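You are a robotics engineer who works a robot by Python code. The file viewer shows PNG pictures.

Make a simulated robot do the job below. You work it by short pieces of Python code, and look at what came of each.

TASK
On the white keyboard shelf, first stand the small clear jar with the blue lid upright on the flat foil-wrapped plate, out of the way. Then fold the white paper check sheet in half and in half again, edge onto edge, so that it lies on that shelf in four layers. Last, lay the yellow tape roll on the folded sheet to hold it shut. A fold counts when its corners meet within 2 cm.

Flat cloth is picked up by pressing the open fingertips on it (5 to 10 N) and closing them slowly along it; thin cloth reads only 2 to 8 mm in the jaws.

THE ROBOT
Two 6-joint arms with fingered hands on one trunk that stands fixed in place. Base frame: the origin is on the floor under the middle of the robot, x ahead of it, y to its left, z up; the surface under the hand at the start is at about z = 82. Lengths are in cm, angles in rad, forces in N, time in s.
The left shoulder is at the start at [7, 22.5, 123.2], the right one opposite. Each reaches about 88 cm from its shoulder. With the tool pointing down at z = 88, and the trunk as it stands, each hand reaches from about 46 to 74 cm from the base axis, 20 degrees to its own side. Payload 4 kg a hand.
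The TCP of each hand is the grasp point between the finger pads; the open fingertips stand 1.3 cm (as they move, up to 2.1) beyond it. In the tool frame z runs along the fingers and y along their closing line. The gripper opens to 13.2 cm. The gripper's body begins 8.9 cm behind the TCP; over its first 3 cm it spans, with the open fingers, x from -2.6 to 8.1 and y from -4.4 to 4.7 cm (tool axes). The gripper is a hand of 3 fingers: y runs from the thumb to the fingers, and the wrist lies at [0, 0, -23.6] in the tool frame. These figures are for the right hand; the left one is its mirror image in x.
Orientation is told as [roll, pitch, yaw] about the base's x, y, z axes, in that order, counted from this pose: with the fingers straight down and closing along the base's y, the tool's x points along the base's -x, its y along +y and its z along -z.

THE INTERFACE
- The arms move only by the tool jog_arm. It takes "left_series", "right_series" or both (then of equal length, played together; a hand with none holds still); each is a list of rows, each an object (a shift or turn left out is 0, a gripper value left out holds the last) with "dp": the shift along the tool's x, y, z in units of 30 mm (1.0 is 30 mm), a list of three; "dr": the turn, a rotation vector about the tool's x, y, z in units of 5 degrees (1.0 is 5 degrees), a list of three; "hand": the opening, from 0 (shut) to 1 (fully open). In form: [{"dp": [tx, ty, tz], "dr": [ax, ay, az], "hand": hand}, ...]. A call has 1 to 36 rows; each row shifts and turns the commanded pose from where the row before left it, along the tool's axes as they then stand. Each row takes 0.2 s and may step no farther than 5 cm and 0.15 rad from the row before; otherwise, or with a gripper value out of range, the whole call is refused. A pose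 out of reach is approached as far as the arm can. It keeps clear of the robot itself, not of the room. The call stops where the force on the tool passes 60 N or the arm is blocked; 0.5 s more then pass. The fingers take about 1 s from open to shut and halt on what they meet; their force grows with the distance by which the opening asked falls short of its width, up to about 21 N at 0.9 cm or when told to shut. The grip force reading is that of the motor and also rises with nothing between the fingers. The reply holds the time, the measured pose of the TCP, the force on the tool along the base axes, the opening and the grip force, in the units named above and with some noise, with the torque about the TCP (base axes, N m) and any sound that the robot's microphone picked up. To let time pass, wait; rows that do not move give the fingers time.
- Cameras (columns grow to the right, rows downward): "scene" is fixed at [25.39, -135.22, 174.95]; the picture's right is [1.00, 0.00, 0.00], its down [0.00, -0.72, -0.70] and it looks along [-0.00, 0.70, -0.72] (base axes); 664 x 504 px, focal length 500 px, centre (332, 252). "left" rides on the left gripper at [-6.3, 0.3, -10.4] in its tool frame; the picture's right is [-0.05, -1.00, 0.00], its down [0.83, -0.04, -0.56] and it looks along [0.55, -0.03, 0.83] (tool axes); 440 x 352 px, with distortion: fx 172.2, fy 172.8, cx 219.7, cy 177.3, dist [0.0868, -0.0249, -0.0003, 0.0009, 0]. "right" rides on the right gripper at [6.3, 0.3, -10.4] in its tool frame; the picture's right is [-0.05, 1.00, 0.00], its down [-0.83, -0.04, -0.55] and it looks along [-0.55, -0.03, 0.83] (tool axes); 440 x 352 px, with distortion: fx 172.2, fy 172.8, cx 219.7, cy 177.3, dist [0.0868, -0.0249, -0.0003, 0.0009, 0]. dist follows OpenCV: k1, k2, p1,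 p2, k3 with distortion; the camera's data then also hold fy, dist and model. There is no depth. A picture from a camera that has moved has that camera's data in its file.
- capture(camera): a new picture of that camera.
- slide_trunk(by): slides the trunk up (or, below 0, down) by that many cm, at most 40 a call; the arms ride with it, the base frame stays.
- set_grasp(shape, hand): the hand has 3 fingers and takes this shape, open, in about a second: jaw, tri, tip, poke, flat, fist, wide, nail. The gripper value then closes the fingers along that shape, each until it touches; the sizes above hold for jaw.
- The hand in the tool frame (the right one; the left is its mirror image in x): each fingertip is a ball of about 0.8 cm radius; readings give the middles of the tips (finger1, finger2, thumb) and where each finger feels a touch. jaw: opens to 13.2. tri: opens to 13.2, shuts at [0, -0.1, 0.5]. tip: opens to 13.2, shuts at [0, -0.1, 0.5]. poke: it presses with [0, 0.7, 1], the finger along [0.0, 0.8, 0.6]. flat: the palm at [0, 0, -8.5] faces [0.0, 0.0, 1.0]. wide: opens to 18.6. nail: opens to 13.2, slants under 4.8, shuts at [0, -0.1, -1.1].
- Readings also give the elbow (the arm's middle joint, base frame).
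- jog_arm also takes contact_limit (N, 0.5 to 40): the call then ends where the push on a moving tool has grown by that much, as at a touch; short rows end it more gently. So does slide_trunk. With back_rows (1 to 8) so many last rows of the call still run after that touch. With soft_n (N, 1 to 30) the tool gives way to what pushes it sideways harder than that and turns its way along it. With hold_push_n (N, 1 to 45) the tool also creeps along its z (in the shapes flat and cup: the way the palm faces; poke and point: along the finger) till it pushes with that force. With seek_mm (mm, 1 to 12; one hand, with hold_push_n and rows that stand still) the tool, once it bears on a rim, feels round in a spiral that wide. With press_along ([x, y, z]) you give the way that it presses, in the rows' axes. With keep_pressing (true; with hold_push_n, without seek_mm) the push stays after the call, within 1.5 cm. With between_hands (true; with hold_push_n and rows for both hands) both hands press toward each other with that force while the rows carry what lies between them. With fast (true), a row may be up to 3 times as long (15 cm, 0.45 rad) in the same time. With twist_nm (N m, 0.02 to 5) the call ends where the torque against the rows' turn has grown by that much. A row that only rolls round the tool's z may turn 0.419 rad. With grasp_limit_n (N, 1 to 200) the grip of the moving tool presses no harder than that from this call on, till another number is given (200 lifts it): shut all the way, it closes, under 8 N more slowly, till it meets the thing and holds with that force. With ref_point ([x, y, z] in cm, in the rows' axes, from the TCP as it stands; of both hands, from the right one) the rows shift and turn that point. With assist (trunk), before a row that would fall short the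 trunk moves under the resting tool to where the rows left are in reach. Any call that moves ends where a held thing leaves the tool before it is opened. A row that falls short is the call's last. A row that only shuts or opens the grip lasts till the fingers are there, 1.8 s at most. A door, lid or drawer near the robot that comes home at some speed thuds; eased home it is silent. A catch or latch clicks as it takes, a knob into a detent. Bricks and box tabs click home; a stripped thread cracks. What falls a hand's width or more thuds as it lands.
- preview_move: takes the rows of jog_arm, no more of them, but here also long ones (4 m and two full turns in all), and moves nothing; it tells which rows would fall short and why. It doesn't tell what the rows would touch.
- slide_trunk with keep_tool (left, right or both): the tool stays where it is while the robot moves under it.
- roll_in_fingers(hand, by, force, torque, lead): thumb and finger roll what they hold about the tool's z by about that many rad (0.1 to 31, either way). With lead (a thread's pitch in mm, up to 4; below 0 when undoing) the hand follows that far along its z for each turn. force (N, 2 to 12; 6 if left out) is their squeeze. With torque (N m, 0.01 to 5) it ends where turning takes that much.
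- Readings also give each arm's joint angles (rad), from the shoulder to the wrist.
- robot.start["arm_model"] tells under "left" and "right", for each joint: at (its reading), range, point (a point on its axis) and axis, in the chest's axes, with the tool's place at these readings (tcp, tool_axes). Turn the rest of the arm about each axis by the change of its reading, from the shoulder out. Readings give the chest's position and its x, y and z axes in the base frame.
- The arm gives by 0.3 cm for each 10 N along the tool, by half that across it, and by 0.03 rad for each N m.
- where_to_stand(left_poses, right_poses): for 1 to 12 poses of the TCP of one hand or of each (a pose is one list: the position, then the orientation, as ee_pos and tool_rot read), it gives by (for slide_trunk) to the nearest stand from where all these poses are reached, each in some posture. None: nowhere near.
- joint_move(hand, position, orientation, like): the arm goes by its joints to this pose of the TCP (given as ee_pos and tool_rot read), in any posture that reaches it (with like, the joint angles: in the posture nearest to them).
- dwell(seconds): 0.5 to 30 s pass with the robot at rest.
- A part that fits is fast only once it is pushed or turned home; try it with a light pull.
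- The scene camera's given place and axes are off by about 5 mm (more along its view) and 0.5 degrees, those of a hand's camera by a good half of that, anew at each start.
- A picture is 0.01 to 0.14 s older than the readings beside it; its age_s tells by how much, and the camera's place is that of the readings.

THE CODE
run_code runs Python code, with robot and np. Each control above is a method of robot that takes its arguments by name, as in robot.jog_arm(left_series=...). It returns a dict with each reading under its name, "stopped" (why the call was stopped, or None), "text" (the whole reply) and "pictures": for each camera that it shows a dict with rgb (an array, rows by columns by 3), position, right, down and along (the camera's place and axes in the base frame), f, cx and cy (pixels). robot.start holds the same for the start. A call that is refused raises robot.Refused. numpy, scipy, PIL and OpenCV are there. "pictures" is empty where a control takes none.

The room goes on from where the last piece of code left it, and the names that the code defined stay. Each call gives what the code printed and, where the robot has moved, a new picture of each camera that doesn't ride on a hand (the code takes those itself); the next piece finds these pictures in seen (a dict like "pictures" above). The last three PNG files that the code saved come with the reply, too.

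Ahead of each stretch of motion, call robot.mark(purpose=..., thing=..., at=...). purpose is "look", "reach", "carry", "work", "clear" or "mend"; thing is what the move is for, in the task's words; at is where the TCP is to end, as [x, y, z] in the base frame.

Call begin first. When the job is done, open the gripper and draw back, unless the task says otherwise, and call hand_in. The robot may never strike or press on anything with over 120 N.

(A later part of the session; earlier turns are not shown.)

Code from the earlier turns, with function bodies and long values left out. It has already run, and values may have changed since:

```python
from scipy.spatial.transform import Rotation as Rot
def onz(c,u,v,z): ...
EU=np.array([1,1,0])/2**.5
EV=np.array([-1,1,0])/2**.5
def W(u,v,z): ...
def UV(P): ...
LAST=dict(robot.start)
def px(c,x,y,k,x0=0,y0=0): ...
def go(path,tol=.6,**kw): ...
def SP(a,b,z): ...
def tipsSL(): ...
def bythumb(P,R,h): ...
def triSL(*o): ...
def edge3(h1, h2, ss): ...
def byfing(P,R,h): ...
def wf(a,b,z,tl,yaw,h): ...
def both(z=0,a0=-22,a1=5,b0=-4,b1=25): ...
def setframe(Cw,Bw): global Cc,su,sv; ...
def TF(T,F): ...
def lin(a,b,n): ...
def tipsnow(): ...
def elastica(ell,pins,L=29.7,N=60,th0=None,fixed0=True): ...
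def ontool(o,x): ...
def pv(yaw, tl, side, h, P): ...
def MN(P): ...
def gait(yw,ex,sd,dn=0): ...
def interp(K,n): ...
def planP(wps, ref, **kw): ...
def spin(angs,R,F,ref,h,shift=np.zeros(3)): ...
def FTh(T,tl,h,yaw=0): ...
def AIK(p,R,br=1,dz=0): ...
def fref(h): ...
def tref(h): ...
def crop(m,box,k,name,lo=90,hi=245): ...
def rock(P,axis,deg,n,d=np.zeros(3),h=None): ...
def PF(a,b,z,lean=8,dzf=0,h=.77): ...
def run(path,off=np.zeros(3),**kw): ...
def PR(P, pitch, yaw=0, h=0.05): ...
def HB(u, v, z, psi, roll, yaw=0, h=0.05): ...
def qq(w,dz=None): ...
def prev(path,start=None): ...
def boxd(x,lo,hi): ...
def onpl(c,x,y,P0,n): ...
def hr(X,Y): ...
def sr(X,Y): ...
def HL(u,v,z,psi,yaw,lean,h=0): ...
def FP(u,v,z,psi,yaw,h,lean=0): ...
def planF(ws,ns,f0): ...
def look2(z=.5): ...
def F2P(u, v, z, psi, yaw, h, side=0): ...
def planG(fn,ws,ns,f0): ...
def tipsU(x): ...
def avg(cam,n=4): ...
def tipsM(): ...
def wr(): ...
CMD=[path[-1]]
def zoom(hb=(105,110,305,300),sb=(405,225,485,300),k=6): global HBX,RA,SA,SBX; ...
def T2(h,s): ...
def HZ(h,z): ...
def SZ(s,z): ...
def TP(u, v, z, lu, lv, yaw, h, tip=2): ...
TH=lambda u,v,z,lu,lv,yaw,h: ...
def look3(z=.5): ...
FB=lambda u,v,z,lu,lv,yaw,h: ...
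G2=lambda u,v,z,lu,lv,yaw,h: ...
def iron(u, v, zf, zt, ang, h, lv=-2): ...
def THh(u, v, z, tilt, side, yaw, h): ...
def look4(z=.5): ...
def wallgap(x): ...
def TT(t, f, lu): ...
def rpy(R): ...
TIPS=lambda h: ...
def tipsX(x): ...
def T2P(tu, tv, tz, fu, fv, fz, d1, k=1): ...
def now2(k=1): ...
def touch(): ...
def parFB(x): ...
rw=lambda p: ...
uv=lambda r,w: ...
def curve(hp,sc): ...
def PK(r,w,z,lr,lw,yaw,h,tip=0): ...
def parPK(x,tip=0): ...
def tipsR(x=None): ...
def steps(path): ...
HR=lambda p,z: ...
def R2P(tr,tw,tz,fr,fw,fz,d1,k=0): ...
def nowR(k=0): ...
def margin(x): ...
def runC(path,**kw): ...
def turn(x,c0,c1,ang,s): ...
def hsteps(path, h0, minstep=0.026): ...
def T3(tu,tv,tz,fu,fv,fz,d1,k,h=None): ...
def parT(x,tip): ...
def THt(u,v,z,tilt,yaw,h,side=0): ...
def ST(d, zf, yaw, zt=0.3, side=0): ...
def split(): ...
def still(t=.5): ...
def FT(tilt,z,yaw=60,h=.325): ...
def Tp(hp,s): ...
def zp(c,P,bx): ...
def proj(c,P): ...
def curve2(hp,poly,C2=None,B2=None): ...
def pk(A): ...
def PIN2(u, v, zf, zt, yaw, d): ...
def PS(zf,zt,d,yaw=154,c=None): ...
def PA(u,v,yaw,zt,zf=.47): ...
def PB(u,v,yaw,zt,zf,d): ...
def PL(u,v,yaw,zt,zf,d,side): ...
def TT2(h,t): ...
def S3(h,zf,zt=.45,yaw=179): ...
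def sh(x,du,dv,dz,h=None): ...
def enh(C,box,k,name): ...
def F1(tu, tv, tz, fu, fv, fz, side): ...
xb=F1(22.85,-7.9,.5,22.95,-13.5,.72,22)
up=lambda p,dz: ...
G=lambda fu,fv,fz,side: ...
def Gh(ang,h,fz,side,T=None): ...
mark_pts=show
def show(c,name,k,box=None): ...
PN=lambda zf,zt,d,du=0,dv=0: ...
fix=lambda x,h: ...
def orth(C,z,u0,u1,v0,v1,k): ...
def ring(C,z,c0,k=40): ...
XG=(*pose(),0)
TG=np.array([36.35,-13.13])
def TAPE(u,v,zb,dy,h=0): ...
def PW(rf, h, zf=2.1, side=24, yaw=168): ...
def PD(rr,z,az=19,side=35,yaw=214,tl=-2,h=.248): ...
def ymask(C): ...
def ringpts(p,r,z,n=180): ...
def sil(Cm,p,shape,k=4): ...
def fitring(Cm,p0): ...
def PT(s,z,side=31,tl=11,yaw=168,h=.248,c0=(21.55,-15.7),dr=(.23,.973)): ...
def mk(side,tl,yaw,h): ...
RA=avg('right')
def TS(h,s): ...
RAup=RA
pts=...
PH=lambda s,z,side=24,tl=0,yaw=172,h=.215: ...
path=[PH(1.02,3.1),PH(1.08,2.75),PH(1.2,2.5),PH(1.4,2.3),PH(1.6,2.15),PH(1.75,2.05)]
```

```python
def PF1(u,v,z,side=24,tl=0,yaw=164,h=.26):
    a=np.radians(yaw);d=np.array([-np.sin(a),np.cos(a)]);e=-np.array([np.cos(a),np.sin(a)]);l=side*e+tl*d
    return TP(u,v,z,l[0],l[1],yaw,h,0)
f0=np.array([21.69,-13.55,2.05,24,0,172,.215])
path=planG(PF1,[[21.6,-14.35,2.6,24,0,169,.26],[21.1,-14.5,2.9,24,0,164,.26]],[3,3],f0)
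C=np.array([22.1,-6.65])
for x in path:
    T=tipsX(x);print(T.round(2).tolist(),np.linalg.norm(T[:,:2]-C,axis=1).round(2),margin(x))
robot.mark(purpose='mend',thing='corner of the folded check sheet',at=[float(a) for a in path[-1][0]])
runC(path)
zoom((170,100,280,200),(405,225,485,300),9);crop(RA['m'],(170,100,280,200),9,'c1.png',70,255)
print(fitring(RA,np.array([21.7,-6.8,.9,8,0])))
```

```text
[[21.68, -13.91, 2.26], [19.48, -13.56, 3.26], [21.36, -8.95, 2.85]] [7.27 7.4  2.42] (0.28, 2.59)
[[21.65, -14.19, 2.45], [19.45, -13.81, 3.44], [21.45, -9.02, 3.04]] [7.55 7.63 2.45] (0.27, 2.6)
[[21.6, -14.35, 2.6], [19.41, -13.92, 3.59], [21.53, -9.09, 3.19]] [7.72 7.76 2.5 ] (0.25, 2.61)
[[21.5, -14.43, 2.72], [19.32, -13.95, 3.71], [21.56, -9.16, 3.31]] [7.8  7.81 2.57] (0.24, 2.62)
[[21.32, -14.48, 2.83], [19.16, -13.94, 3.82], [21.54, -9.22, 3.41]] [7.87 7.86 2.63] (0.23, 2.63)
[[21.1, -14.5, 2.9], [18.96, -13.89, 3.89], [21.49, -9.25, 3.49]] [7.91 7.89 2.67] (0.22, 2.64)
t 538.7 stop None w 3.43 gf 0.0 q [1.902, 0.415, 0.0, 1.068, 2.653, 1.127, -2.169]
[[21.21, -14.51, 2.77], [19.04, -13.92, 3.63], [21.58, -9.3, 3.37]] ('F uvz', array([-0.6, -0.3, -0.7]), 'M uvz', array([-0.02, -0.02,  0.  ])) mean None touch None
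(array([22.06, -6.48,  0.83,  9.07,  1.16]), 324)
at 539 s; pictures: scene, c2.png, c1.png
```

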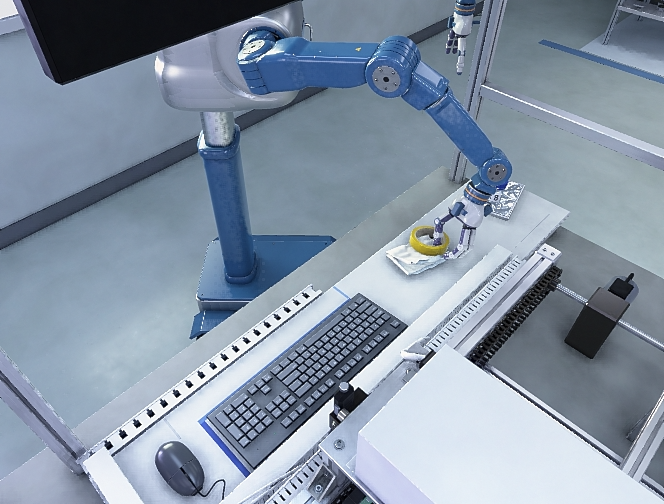

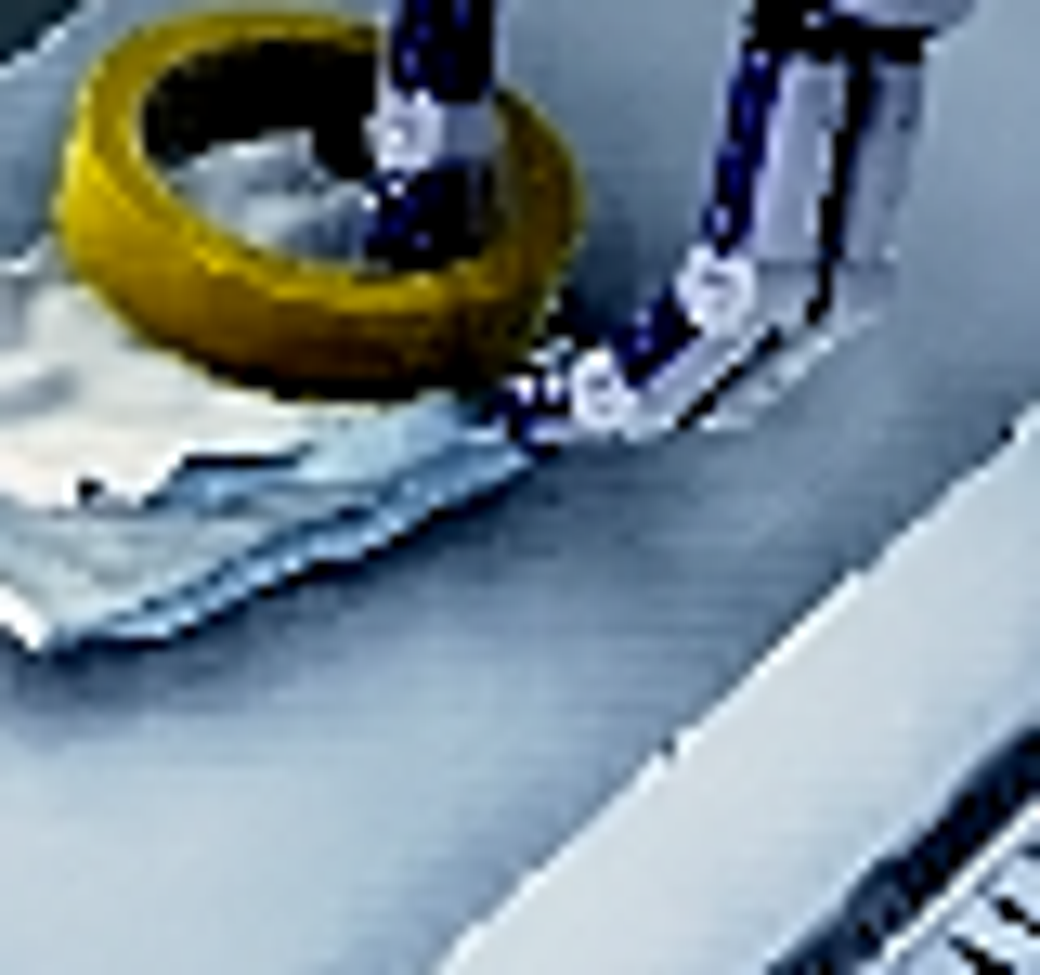

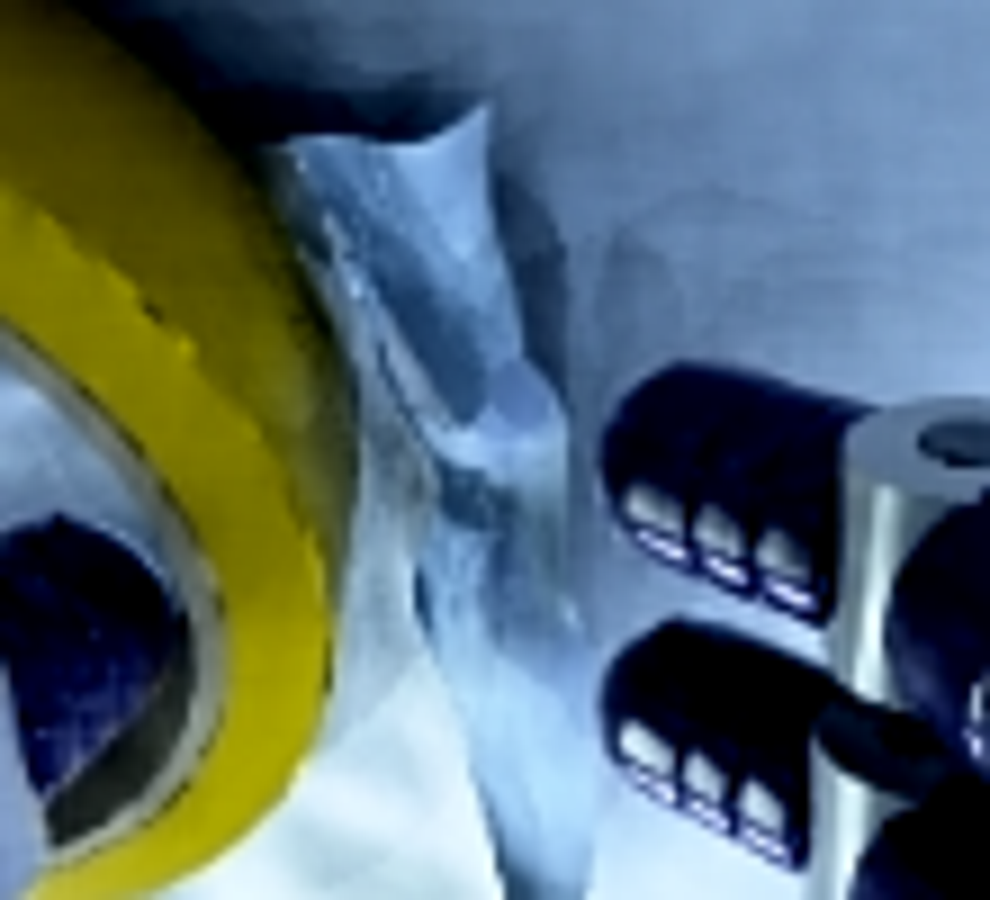

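```python
enh(RA,(195,105,245,175),14,'a.png')
for n,h in dict(A=(488,100),Dp=(522,358),n=(562,420),crest=(470,435),D=(300,250)).items(): print(n,[(z,HZ(h,z).tolist()) for z in (0,1,1.5,2,2.5)])
crop(RA['m'],(100,60,340,300),4,'b.png',70,255)
```

```text
A [(0, [22.7, -13.3]), (1, [23.4, -13.5]), (1.5, [23.8, -13.6]), (2, [24.2, -13.7]), (2.5, [24.5, -13.8])]
Dp [(0, [19.8, -12.7]), (1, [20.8, -13.0]), (1.5, [21.3, -13.1]), (2, [21.8, -13.3]), (2.5, [22.3, -13.4])]
n [(0, [18.9, -12.9]), (1, [19.9, -13.1]), (1.5, [20.5, -13.2]), (2, [21.0, -13.4]), (2.5, [21.5, -13.5])]
crest [(0, [19.0, -11.9]), (1, [20.0, -12.2]), (1.5, [20.6, -12.4]), (2, [21.1, -12.6]), (2.5, [21.6, -12.8])]
D [(0, [21.8, -11.2]), (1, [22.6, -11.6]), (1.5, [23.0, -11.8]), (2, [23.4, -12.0]), (2.5, [23.8, -12.2])]
at 539 s; pictures: a.png, b.png
```

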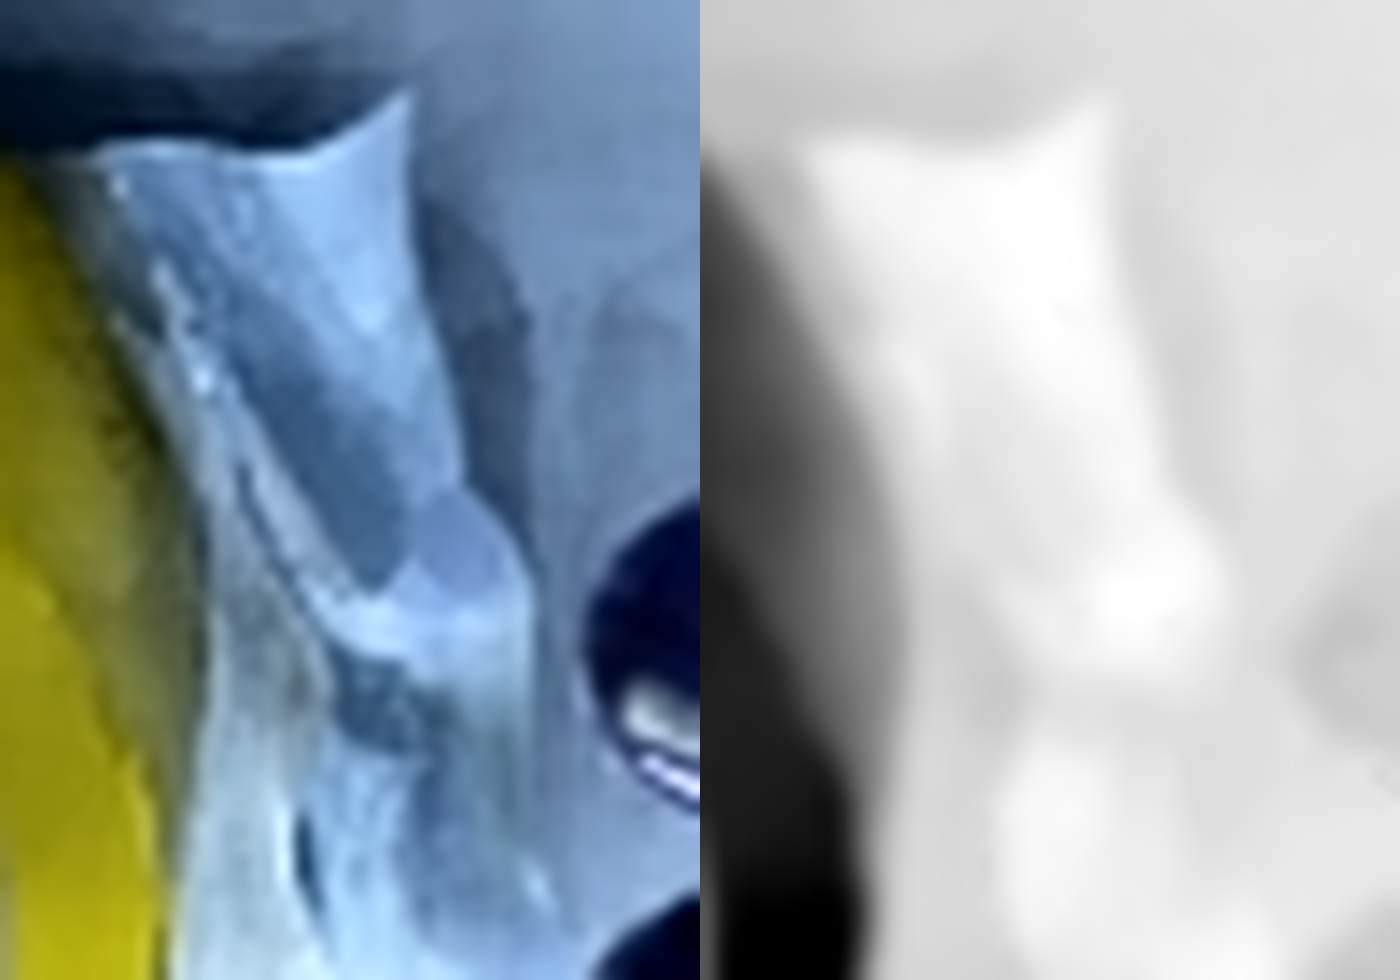

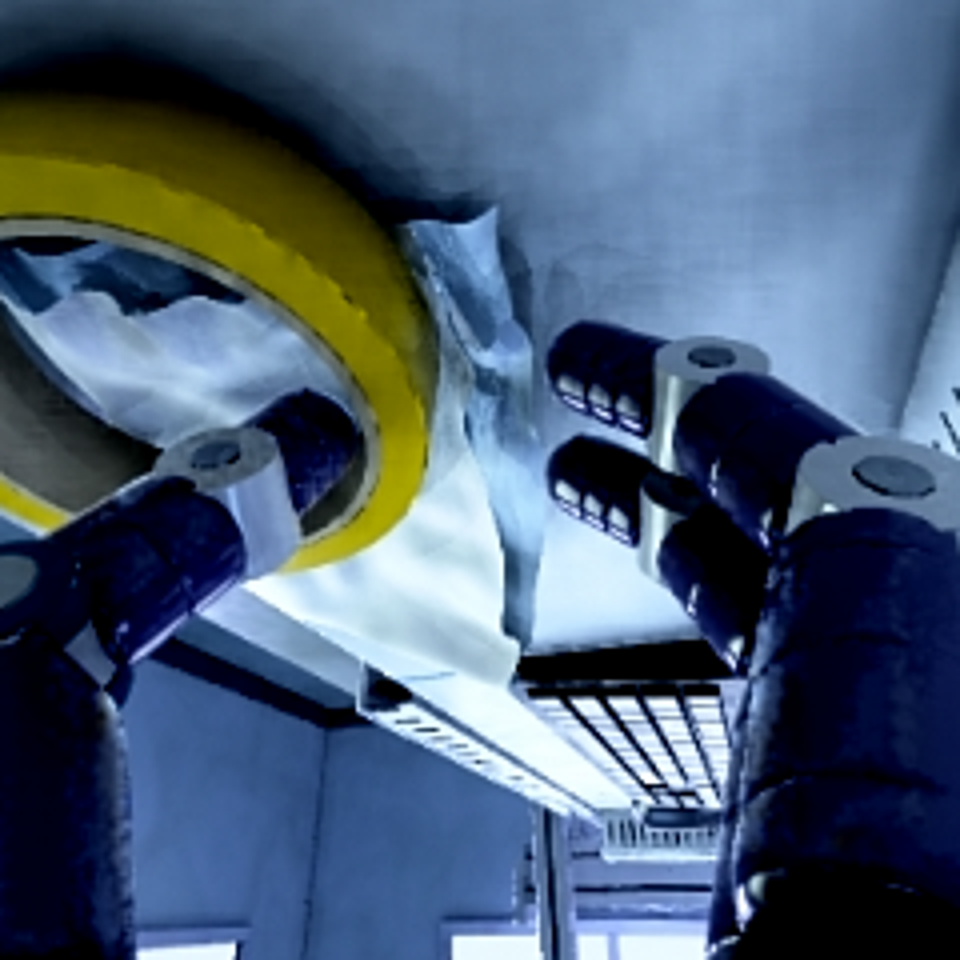

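```python
f0=np.array([21.1,-14.5,2.9,24,0,164,.26])
path=planG(PF1,[[21.05,-14.35,2.15,24,0,164,.26],[21.0,-13.95,1.9,24,0,164,.26],[20.95,-13.45,1.85,24,0,164,.26]],[2,2,2],f0)
robot.mark(purpose='mend',thing='corner of the folded check sheet',at=[float(a) for a in path[-1][0]])
runC(path)
zoom((170,100,280,200),(405,225,485,300),9);crop(RA['m'],(170,100,280,200),9,'c1.png',70,255)
print(fitring(RA,np.array([21.7,-6.8,.9,8,0])))
enh(RA,(205,115,255,185),14,'a.png')
```

```text
t 540.2 stop None w 3.42 gf 0.0 q [1.908, 0.414, 0.0, 1.121, 2.639, 1.089, -2.142]
[[21.12, -13.34, 1.92], [18.95, -12.76, 2.79], [21.49, -8.13, 2.52]] ('F uvz', array([-0. ,  0.1,  0.8]), 'M uvz', array([0.01, 0.02, 0.02])) mean None touch None
(array([22.16, -6.22,  0.75,  9.34,  0.99]), 334)
at 540 s; pictures: scene, c2.png, c1.png, a.png
```

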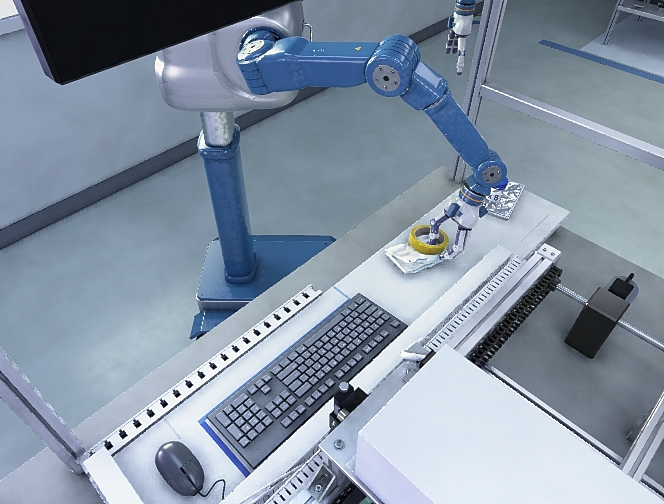

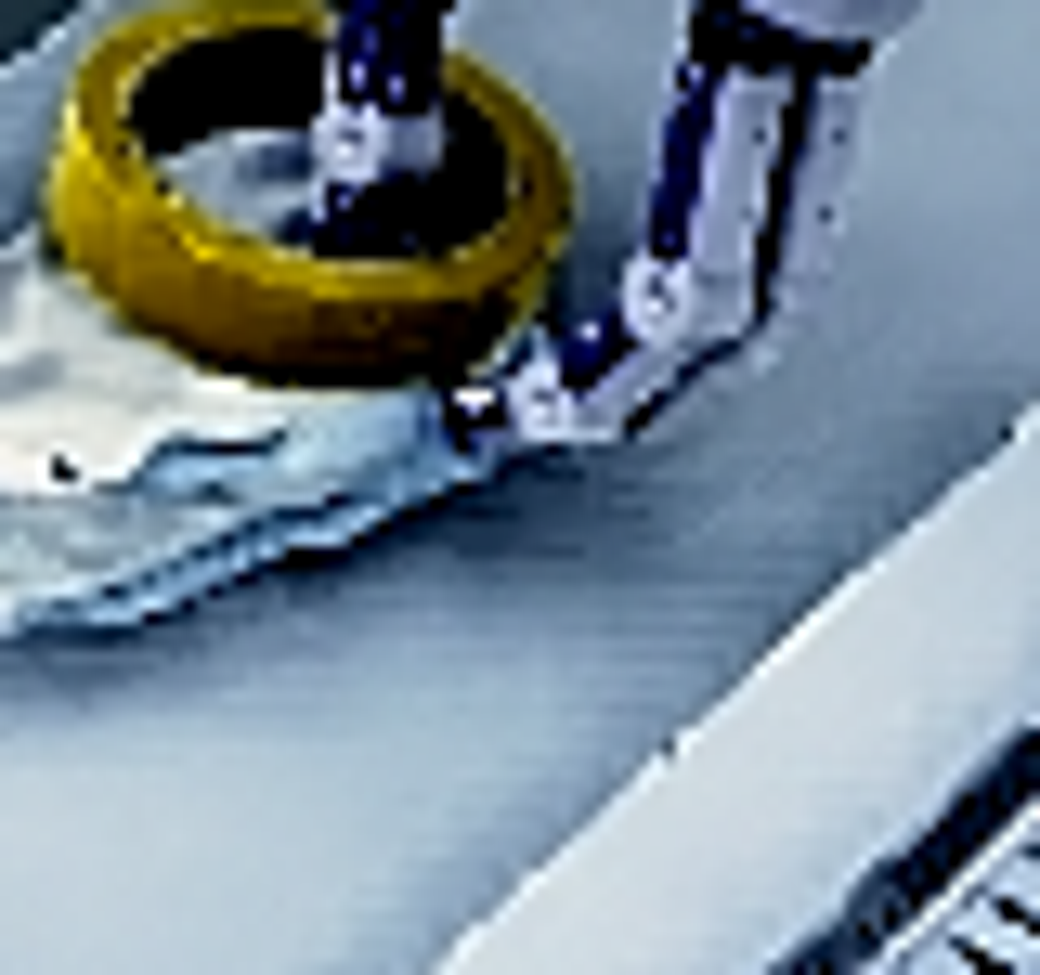

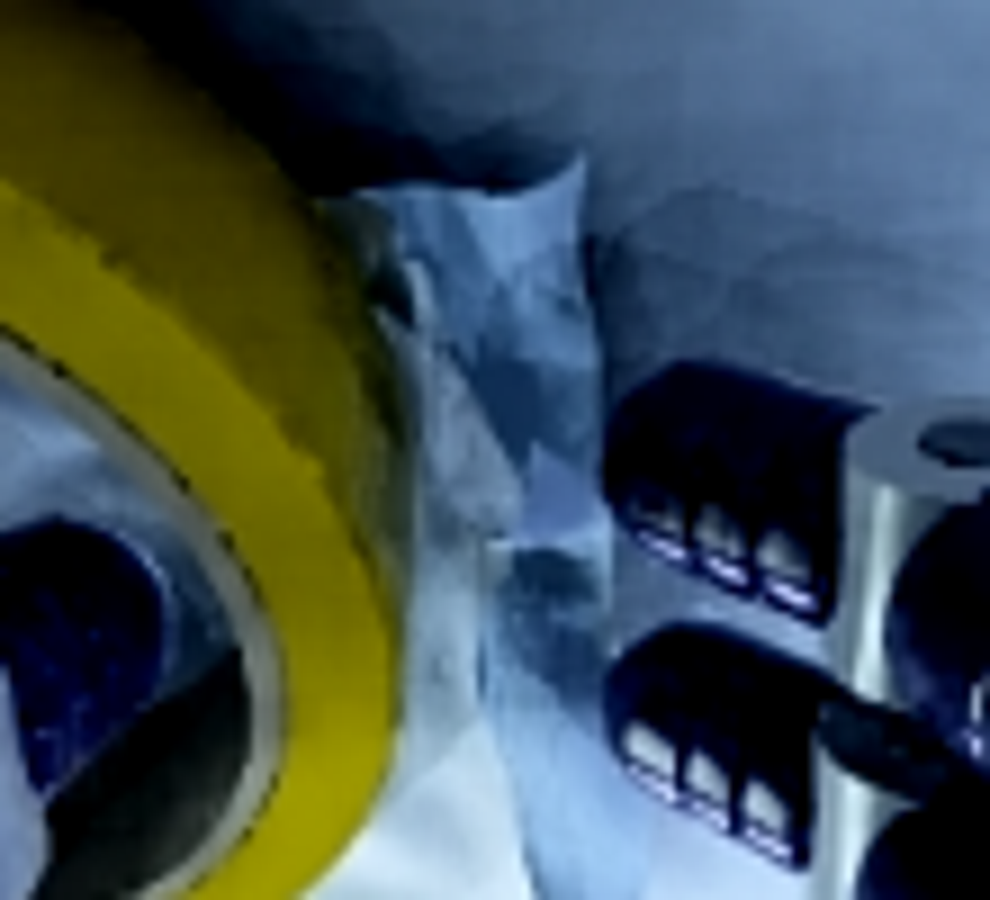

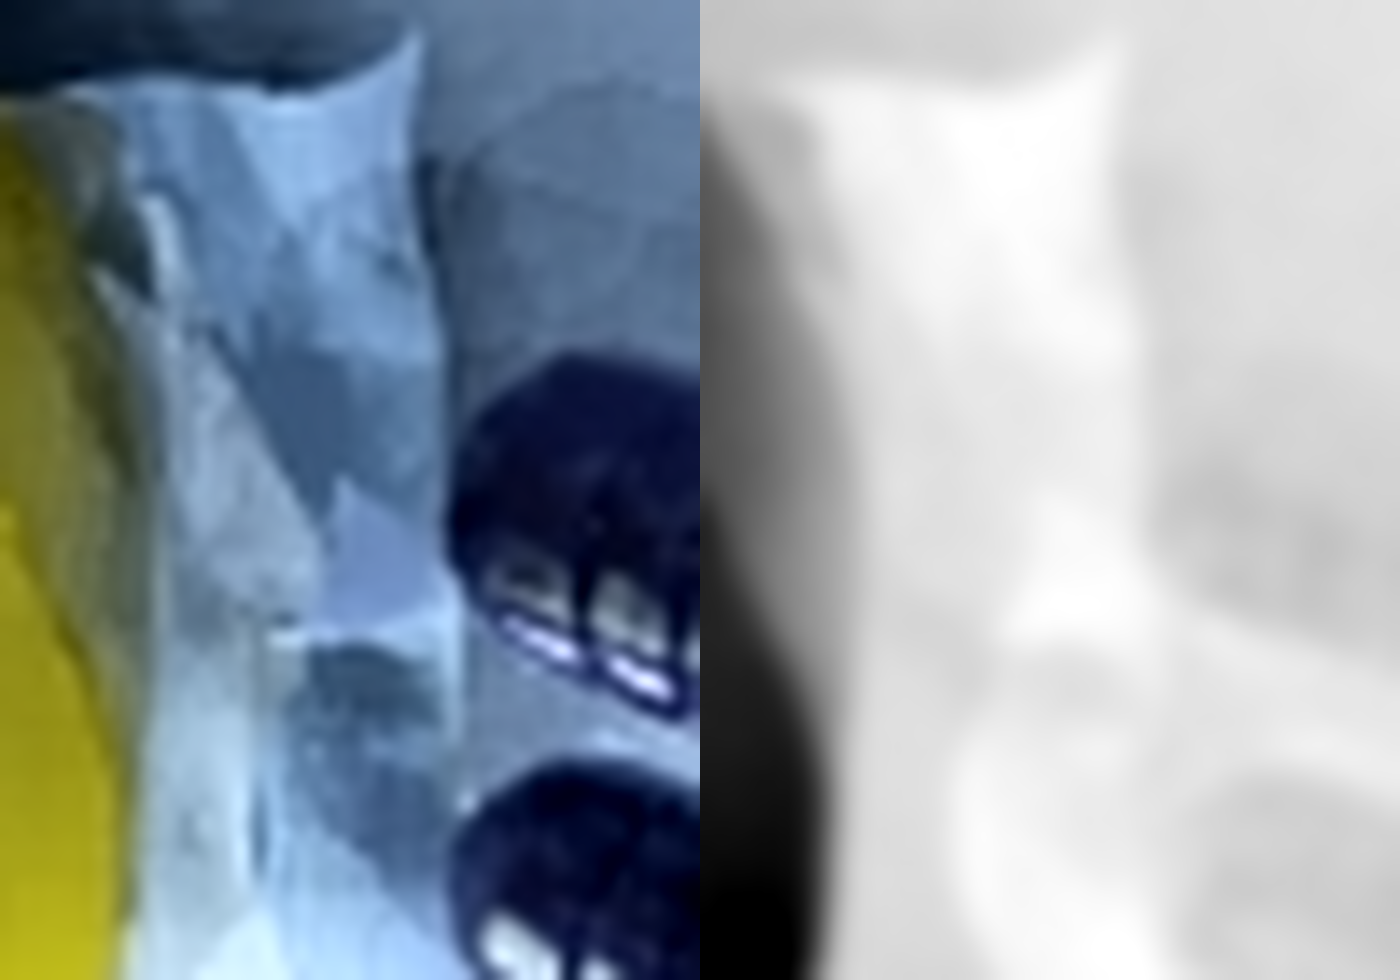

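```python
def HA(h,z,B=(205,115,14)): return UV(onz(*px(RA,h[0],h[1],B[2],B[0],B[1]),82.15+z))[:2].round(2).tolist()
for n,h in dict(A=(420,28),Ap=(125,110),Dp=(345,480),n=(455,600),crest=(275,640),D=(95,265),L3e=(150,200),L3m=(325,560),n2=(455,750)).items(): print(n,[(z,HA(h,z)) for z in (0,.7,1.2,1.7,2.2,2.7)])
```

```text
A [(0, [22.57, -13.11]), (0.7, [23.13, -13.21]), (1.2, [23.53, -13.29]), (1.7, [23.93, -13.37]), (2.2, [24.32, -13.44]), (2.7, [24.72, -13.52])]
Ap [(0, [22.59, -11.56]), (0.7, [23.15, -11.77]), (1.2, [23.54, -11.93]), (1.7, [23.94, -12.08]), (2.2, [24.34, -12.24]), (2.7, [24.74, -12.39])]
Dp [(0, [19.52, -11.84]), (0.7, [20.29, -12.04]), (1.2, [20.85, -12.18]), (1.7, [21.4, -12.32]), (2.2, [21.95, -12.46]), (2.7, [22.5, -12.6])]
n [(0, [18.16, -12.19]), (0.7, [19.03, -12.37]), (1.2, [19.65, -12.49]), (1.7, [20.27, -12.61]), (2.2, [20.89, -12.74]), (2.7, [21.51, -12.86])]
crest [(0, [18.15, -10.96]), (0.7, [19.02, -11.22]), (1.2, [19.64, -11.4]), (1.7, [20.26, -11.59]), (2.2, [20.88, -11.77]), (2.7, [21.51, -11.96])]
D [(0, [21.66, -11.03]), (0.7, [22.28, -11.28]), (1.2, [22.73, -11.47]), (1.7, [23.17, -11.65]), (2.2, [23.62, -11.83]), (2.7, [24.06, -12.01])]
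L3e [(0, [21.99, -11.47]), (0.7, [22.59, -11.7]), (1.2, [23.02, -11.86]), (1.7, [23.45, -12.01]), (2.2, [23.88, -12.17]), (2.7, [24.3, -12.33])]
L3m [(0, [18.83, -11.51]), (0.7, [19.65, -11.73]), (1.2, [20.24, -11.89]), (1.7, [20.83, -12.04]), (2.2, [21.42, -12.2]), (2.7, [22.0, -12.36])]
n2 [(0, [16.5, -11.78]), (0.7, [17.48, -11.98]), (1.2, [18.19, -12.13]), (1.7, [18.89, -12.27]), (2.2, [19.6, -12.41]), (2.7, [20.3, -12.56])]
at 540 s; pictures: none, as the robot has not moved
```

```python
print(np.round(parFB(XG),2),TG)
EL=np.array([.975,-.22]);EF=np.array([.22,.975])
LF=lambda p:np.r_[np.array(p[:2])@EL,np.array(p[:2])@EF,p[2:]].round(2)
def RG(u,v,zb,lu,lv,yaw,h,side=15,hz=1.55):
    # hand pose for the roll held across its diameter; roll's bottom centre (u,v,zb), its axis leaning lu, lv
    Q=Rot.from_rotvec(np.radians(lu)*EV-np.radians(lv)*EU).as_matrix()
    a=np.radians(yaw);e=-np.array([np.cos(a),np.sin(a)])*side
    x=TP(0,0,hz,e[0],e[1],yaw,h,4);o=W(0,0,82.15)
    p=x[0]-x[1]@np.array([0,-.06,.47])
    return (W(u,v,82.15+zb)+Q@(p-o),Q@x[1],h)
rg0=[22.15,-6.3,.78,9.2,1,135]
xg=RG(*rg0,.87);xa=sh(xg,.45,0,3.0)
for x in (xa,xg,RG(*rg0,.734),RG(20,-6,7.5,0,0,160,.734),RG(19.1,-8.9,1.2,0,0,167,.734)): print(tipsX(x).round(2).tolist(),margin(x),wallgap(x),np.round(parFB(x),1))
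xb=PF1(21.05,-14.1,2.9,24,0,164,.26);xc=PF1(21.1,-13.9,5.2,23,0,161,.30)
path=planG(FB,[np.array(parFB(x)) for x in (xb,xc,xa)],[3,3,7],np.array(parFB(CMD[0])))
print(steps(path))
for x in path:
    T=tipsX(x);print(T.round(2).tolist(),np.linalg.norm(T[:,:2]-[22.45,-6.25],axis=1).round(2))
```

```text
[ 36.01 -13.19   2.02   7.34  11.43  56.83   0.  ] [ 36.35 -13.13]
Traceback (most recent call last):
  File "code440", line 14, in <module>
    for x in (xa,xg,RG(*rg0,.734),RG(20,-6,7.5,0,0,160,.734),RG(19.1,-8.9,1.2,0,0,167,.734)): print(tipsX(x).round(2).tolist(),margin(x),wallgap(x),np.round(parFB(x),1))
                                                                                                                               ~~~~~~^^^
  File "code231", line 2, in margin
    o=AIK(x[0],x[1],1,DZ());return round(float(o[1]),2),round(float(o[0][3]),2)
  File "code74", line 22, in AIK
    mg+=list(q-RG[:,0])+list(RG[:,1]-q)
               ~~^^^^^
TypeError: 'function' object is not subscriptable
at 540 s; pictures: none, as the robot has not moved
```

```python
RGP=RG
am=robot.start['arm_model']['right']
RG=np.array(am['range'])[[0,1,3,4,5,6]]
print(margin(CMD[0]))
rg0=[22.15,-6.3,.78,9.2,1,135]
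xg=RGP(*rg0,.87);xa=sh(xg,.45,0,3.0)
for x in (xa,xg,RGP(*rg0,.734),RGP(20,-6,7.5,0,0,160,.734),RGP(19.1,-8.9,1.2,0,0,167,.734)): print(tipsX(x).round(2).tolist(),margin(x),wallgap(x),np.round(parFB(x),1))
xb=PF1(21.05,-14.1,2.9,24,0,164,.26);xc=PF1(21.1,-13.9,5.2,23,0,161,.30)
path=planG(FB,[np.array(parFB(x)) for x in (xb,xc,xa)],[3,3,7],np.array(parFB(CMD[0])))
print(steps(path))
for x in path:
    T=tipsX(x);print(T.round(2).tolist(),np.linalg.norm(T[:,:2]-[22.45,-6.25],axis=1).round(2))
```

```text
(0.23, 2.63)
[[19.0, -11.77, 5.66], [17.46, -10.09, 6.52], [27.47, -1.62, 4.53]] (0.19, 2.67) 8.43 [ 23.   -6.4   5.8  19.7  -9.8 134.    0.9]
[[18.55, -11.77, 2.66], [17.01, -10.09, 3.52], [27.02, -1.62, 1.53]] (0.18, 2.68) 7.16 [ 22.5  -6.4   2.8  19.7  -9.8 134.    0.9]
[[19.18, -11.13, 2.55], [17.63, -9.45, 3.41], [26.39, -2.25, 1.64]] (0.18, 2.68) 7.8 [ 22.5  -6.4   2.8  19.7  -9.8 134.    0.7]
[[19.14, -11.76, 8.69], [16.93, -10.95, 9.32], [21.96, -0.64, 9.1]] (0.42, 2.44) 9 [ 20.1  -6.1   9.5  14.1  -5.1 160.    0.7]
[[18.95, -14.72, 2.39], [16.66, -14.19, 3.02], [20.4, -3.34, 2.8]] (0.38, 2.48) 4.01 [ 19.2  -9.    3.2  14.6  -3.4 167.    0.7]
0.097
[[20.97, -13.8, 2.08], [18.83, -13.18, 3.07], [21.36, -8.55, 2.67]] [7.69 7.82 2.55]
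[[21.0, -14.02, 2.45], [18.86, -13.41, 3.44], [21.39, -8.77, 3.03]] [7.9  8.01 2.74]
[[21.05, -14.1, 2.9], [18.91, -13.49, 3.89], [21.44, -8.85, 3.49]] [7.97 8.06 2.79]
[[21.08, -14.07, 3.71], [18.94, -13.44, 4.69], [21.53, -8.75, 4.29]] [7.94 8.   2.66]
[[21.1, -13.99, 4.71], [18.96, -13.32, 5.67], [21.7, -8.5, 5.29]] [7.86 7.88 2.37]
[[21.1, -13.9, 5.2], [18.98, -13.17, 6.15], [21.92, -8.18, 5.77]] [7.77 7.74 2.  ]
[[21.08, -13.8, 5.22], [18.98, -12.99, 6.16], [22.23, -7.71, 5.75]] [7.67 7.58 1.48]
[[21.0, -13.67, 5.25], [18.94, -12.76, 6.19], [22.67, -7.02, 5.7]] [7.56 7.4  0.81]
[[20.84, -13.5, 5.3], [18.83, -12.47, 6.22], [23.27, -6.14, 5.62]] [7.43 7.2  0.83]
[[20.57, -13.26, 5.36], [18.64, -12.08, 6.27], [24.04, -5.11, 5.47]] [7.26 6.97 1.96]
[[20.19, -12.92, 5.43], [18.35, -11.58, 6.33], [25.0, -3.97, 5.25]] [7.04 6.72 3.42]
[[19.66, -12.44, 5.53], [17.96, -10.93, 6.42], [26.14, -2.79, 4.95]] [6.78 6.49 5.06]
[[19.0, -11.77, 5.66], [17.46, -10.09, 6.52], [27.47, -1.62, 4.53]] [6.5  6.3  6.83]
at 540 s; pictures: none, as the robot has not moved
```

```python
robot.mark(purpose='mend',thing='yellow tape roll',at=[float(a) for a in xa[0]])
runC(path)
zoom((110,70,330,290),(385,215,465,290),4);crop(RA['m'],(110,70,330,290),4,'c1.png',70,255)
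print(fitring(RA,np.array([22.1,-6.3,.8,9,1])))
enh(RA,(215,85,285,145),10,'a.png')
```

```text
t 543.3 stop None w 11.06 gf 0.0 q [2.065, 0.403, 0.0, 1.33, 2.669, 1.052, -1.574]
[[18.89, -11.73, 5.59], [17.4, -10.06, 6.52], [27.46, -1.64, 4.66]] ('F uvz', array([-1.3, -0.1,  0. ]), 'M uvz', array([0.02, 0.01, 0.02])) mean None touch None
(array([22.14, -6.26,  0.69,  8.75,  1.58]), 220)
at 543 s; pictures: scene, c2.png, c1.png, a.png
```

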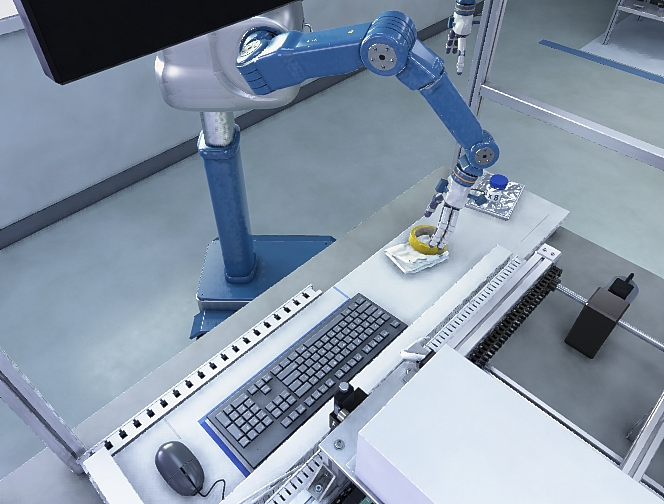

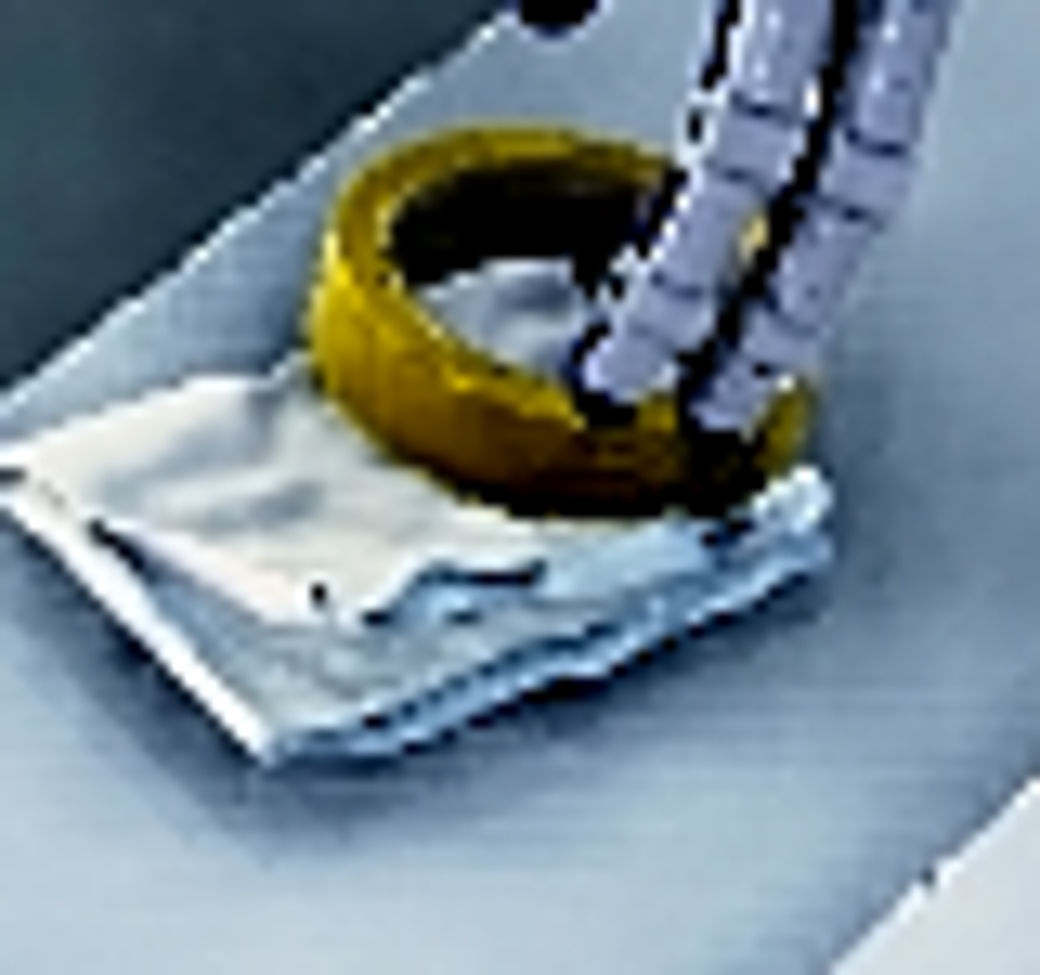

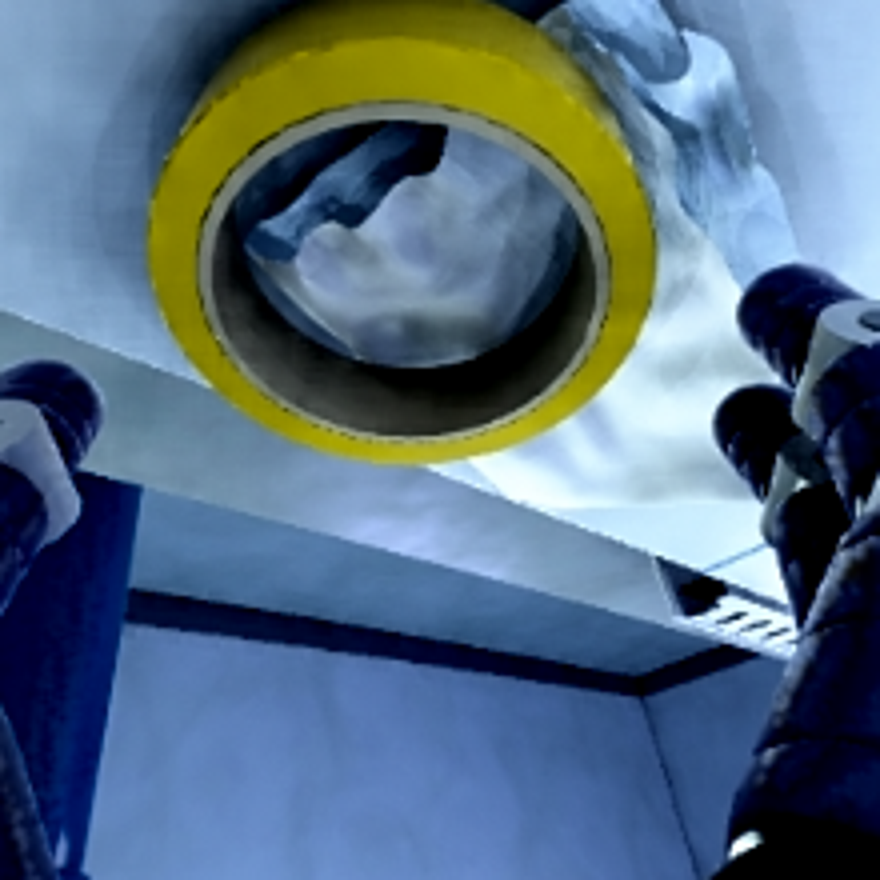

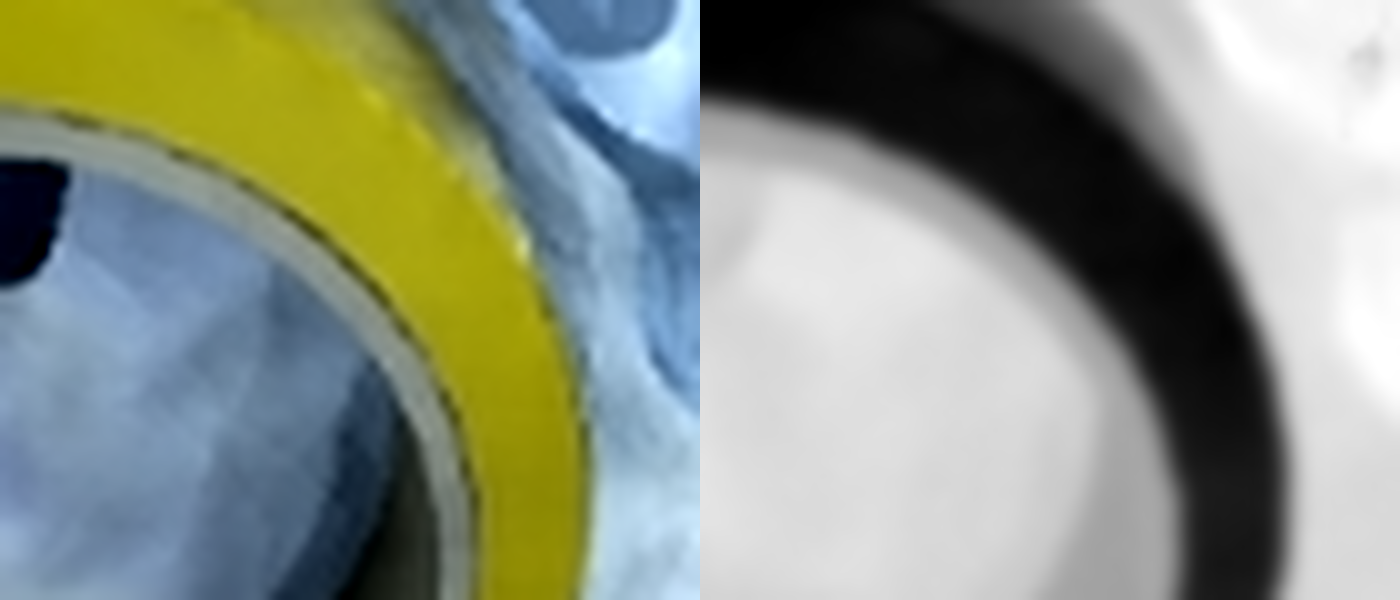

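```python
RAg=RA
enh(RA,(235,45,305,125),10,'a.png')
B=(235,45,10)
```

```text
at 543 s; pictures: a.png
```

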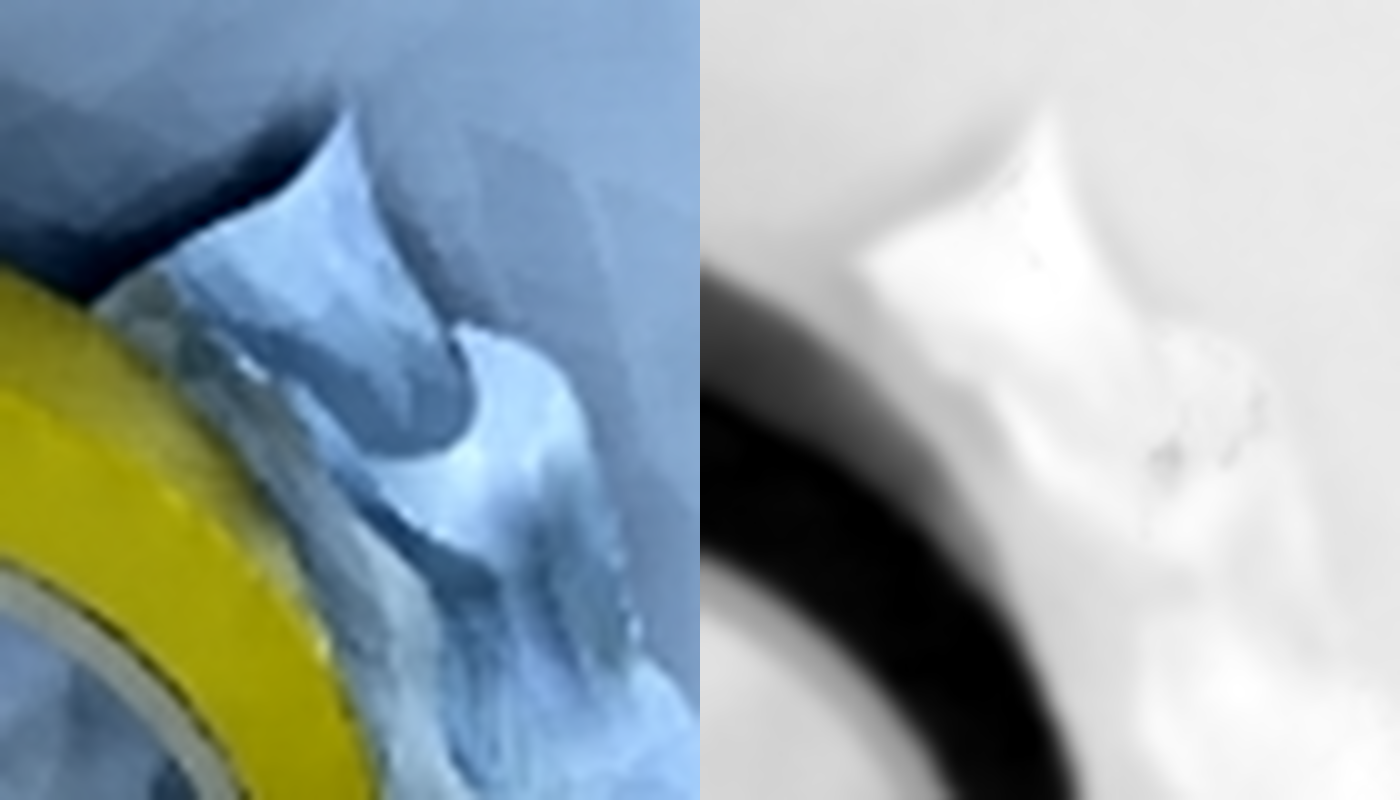

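```python
for n,h in dict(A=(350,108),Ap=(160,270),Dp=(455,328),n=(560,370),crest=(420,460),D=(185,370),L3e=(240,360)).items(): print(n,[(z,LF(HA(h,z,B)).tolist()) for z in (0,.7,1.2,1.7,2.2,2.7)])
rg0=[22.14,-6.26,.74,8.9,1.3,135]
xg=RGP(*rg0,.86)
path=planG(FB,[np.array(parFB(xg))],[4],np.array(parFB(CMD[0])))
robot.mark(purpose='reach',thing='yellow tape roll',at=[float(a) for a in xg[0]])
runC(path+[fix(xg,.66)],grasp_limit_n=6)
print(LAST['right_fingertips'])
zoom((110,70,330,290),(385,215,465,290),4);crop(RA['m'],(110,70,330,290),4,'c1.png',70,255)
print(fitring(RA,np.array([22.1,-6.3,.8,9,1])))
```

```text
A [(0, [24.85, -7.82]), (0.7, [25.22, -7.74]), (1.2, [25.49, -7.69]), (1.7, [25.75, -7.64]), (2.2, [26.03, -7.58]), (2.7, [26.29, -7.53])]
Ap [(0, [24.79, -6.31]), (0.7, [25.16, -6.32]), (1.2, [25.43, -6.32]), (1.7, [25.7, -6.32]), (2.2, [25.97, -6.33]), (2.7, [26.25, -6.33])]
Dp [(0, [22.93, -7.94]), (0.7, [23.4, -7.87]), (1.2, [23.74, -7.81]), (1.7, [24.08, -7.75]), (2.2, [24.42, -7.7]), (2.7, [24.76, -7.64])]
n [(0, [22.06, -8.52]), (0.7, [22.58, -8.41]), (1.2, [22.95, -8.33]), (1.7, [23.32, -8.25]), (2.2, [23.69, -8.17]), (2.7, [24.06, -8.1])]
crest [(0, [22.11, -7.39]), (0.7, [22.62, -7.34]), (1.2, [22.99, -7.3]), (1.7, [23.36, -7.27]), (2.2, [23.73, -7.23]), (2.7, [24.1, -7.19])]
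D [(0, [24.02, -6.16]), (0.7, [24.44, -6.18]), (1.2, [24.74, -6.18]), (1.7, [25.04, -6.2]), (2.2, [25.33, -6.2]), (2.7, [25.63, -6.21])]
L3e [(0, [23.81, -6.53]), (0.7, [24.24, -6.52]), (1.2, [24.55, -6.52]), (1.7, [24.85, -6.51]), (2.2, [25.16, -6.52]), (2.7, [25.47, -6.51])]
t 545.6 stop None w 9.6 gf 6.0 q [1.998, 0.405, 0.0, 1.318, 2.67, 0.99, -1.574]
[[19.05, -11.03, 2.39], [17.7, -9.24, 3.26], [26.13, -2.25, 1.73]] ('F uvz', array([-0.1,  0.4, -0.3]), 'M uvz', array([-0.01,  0.02, -0.02])) mean None touch [[1.1, 4.86, 0.62], [-0.83, 4.82, 0.53], [-0.03, -5.0, 0.42]]
[[1.2, 5.59, 0.67], [-1.19, 5.37, 0.59], [-0.1, -5.63, 0.36]]
(array([22.3 , -6.46,  0.76,  8.75,  0.21]), 219)
at 546 s; pictures: scene, c2.png, c1.png
```

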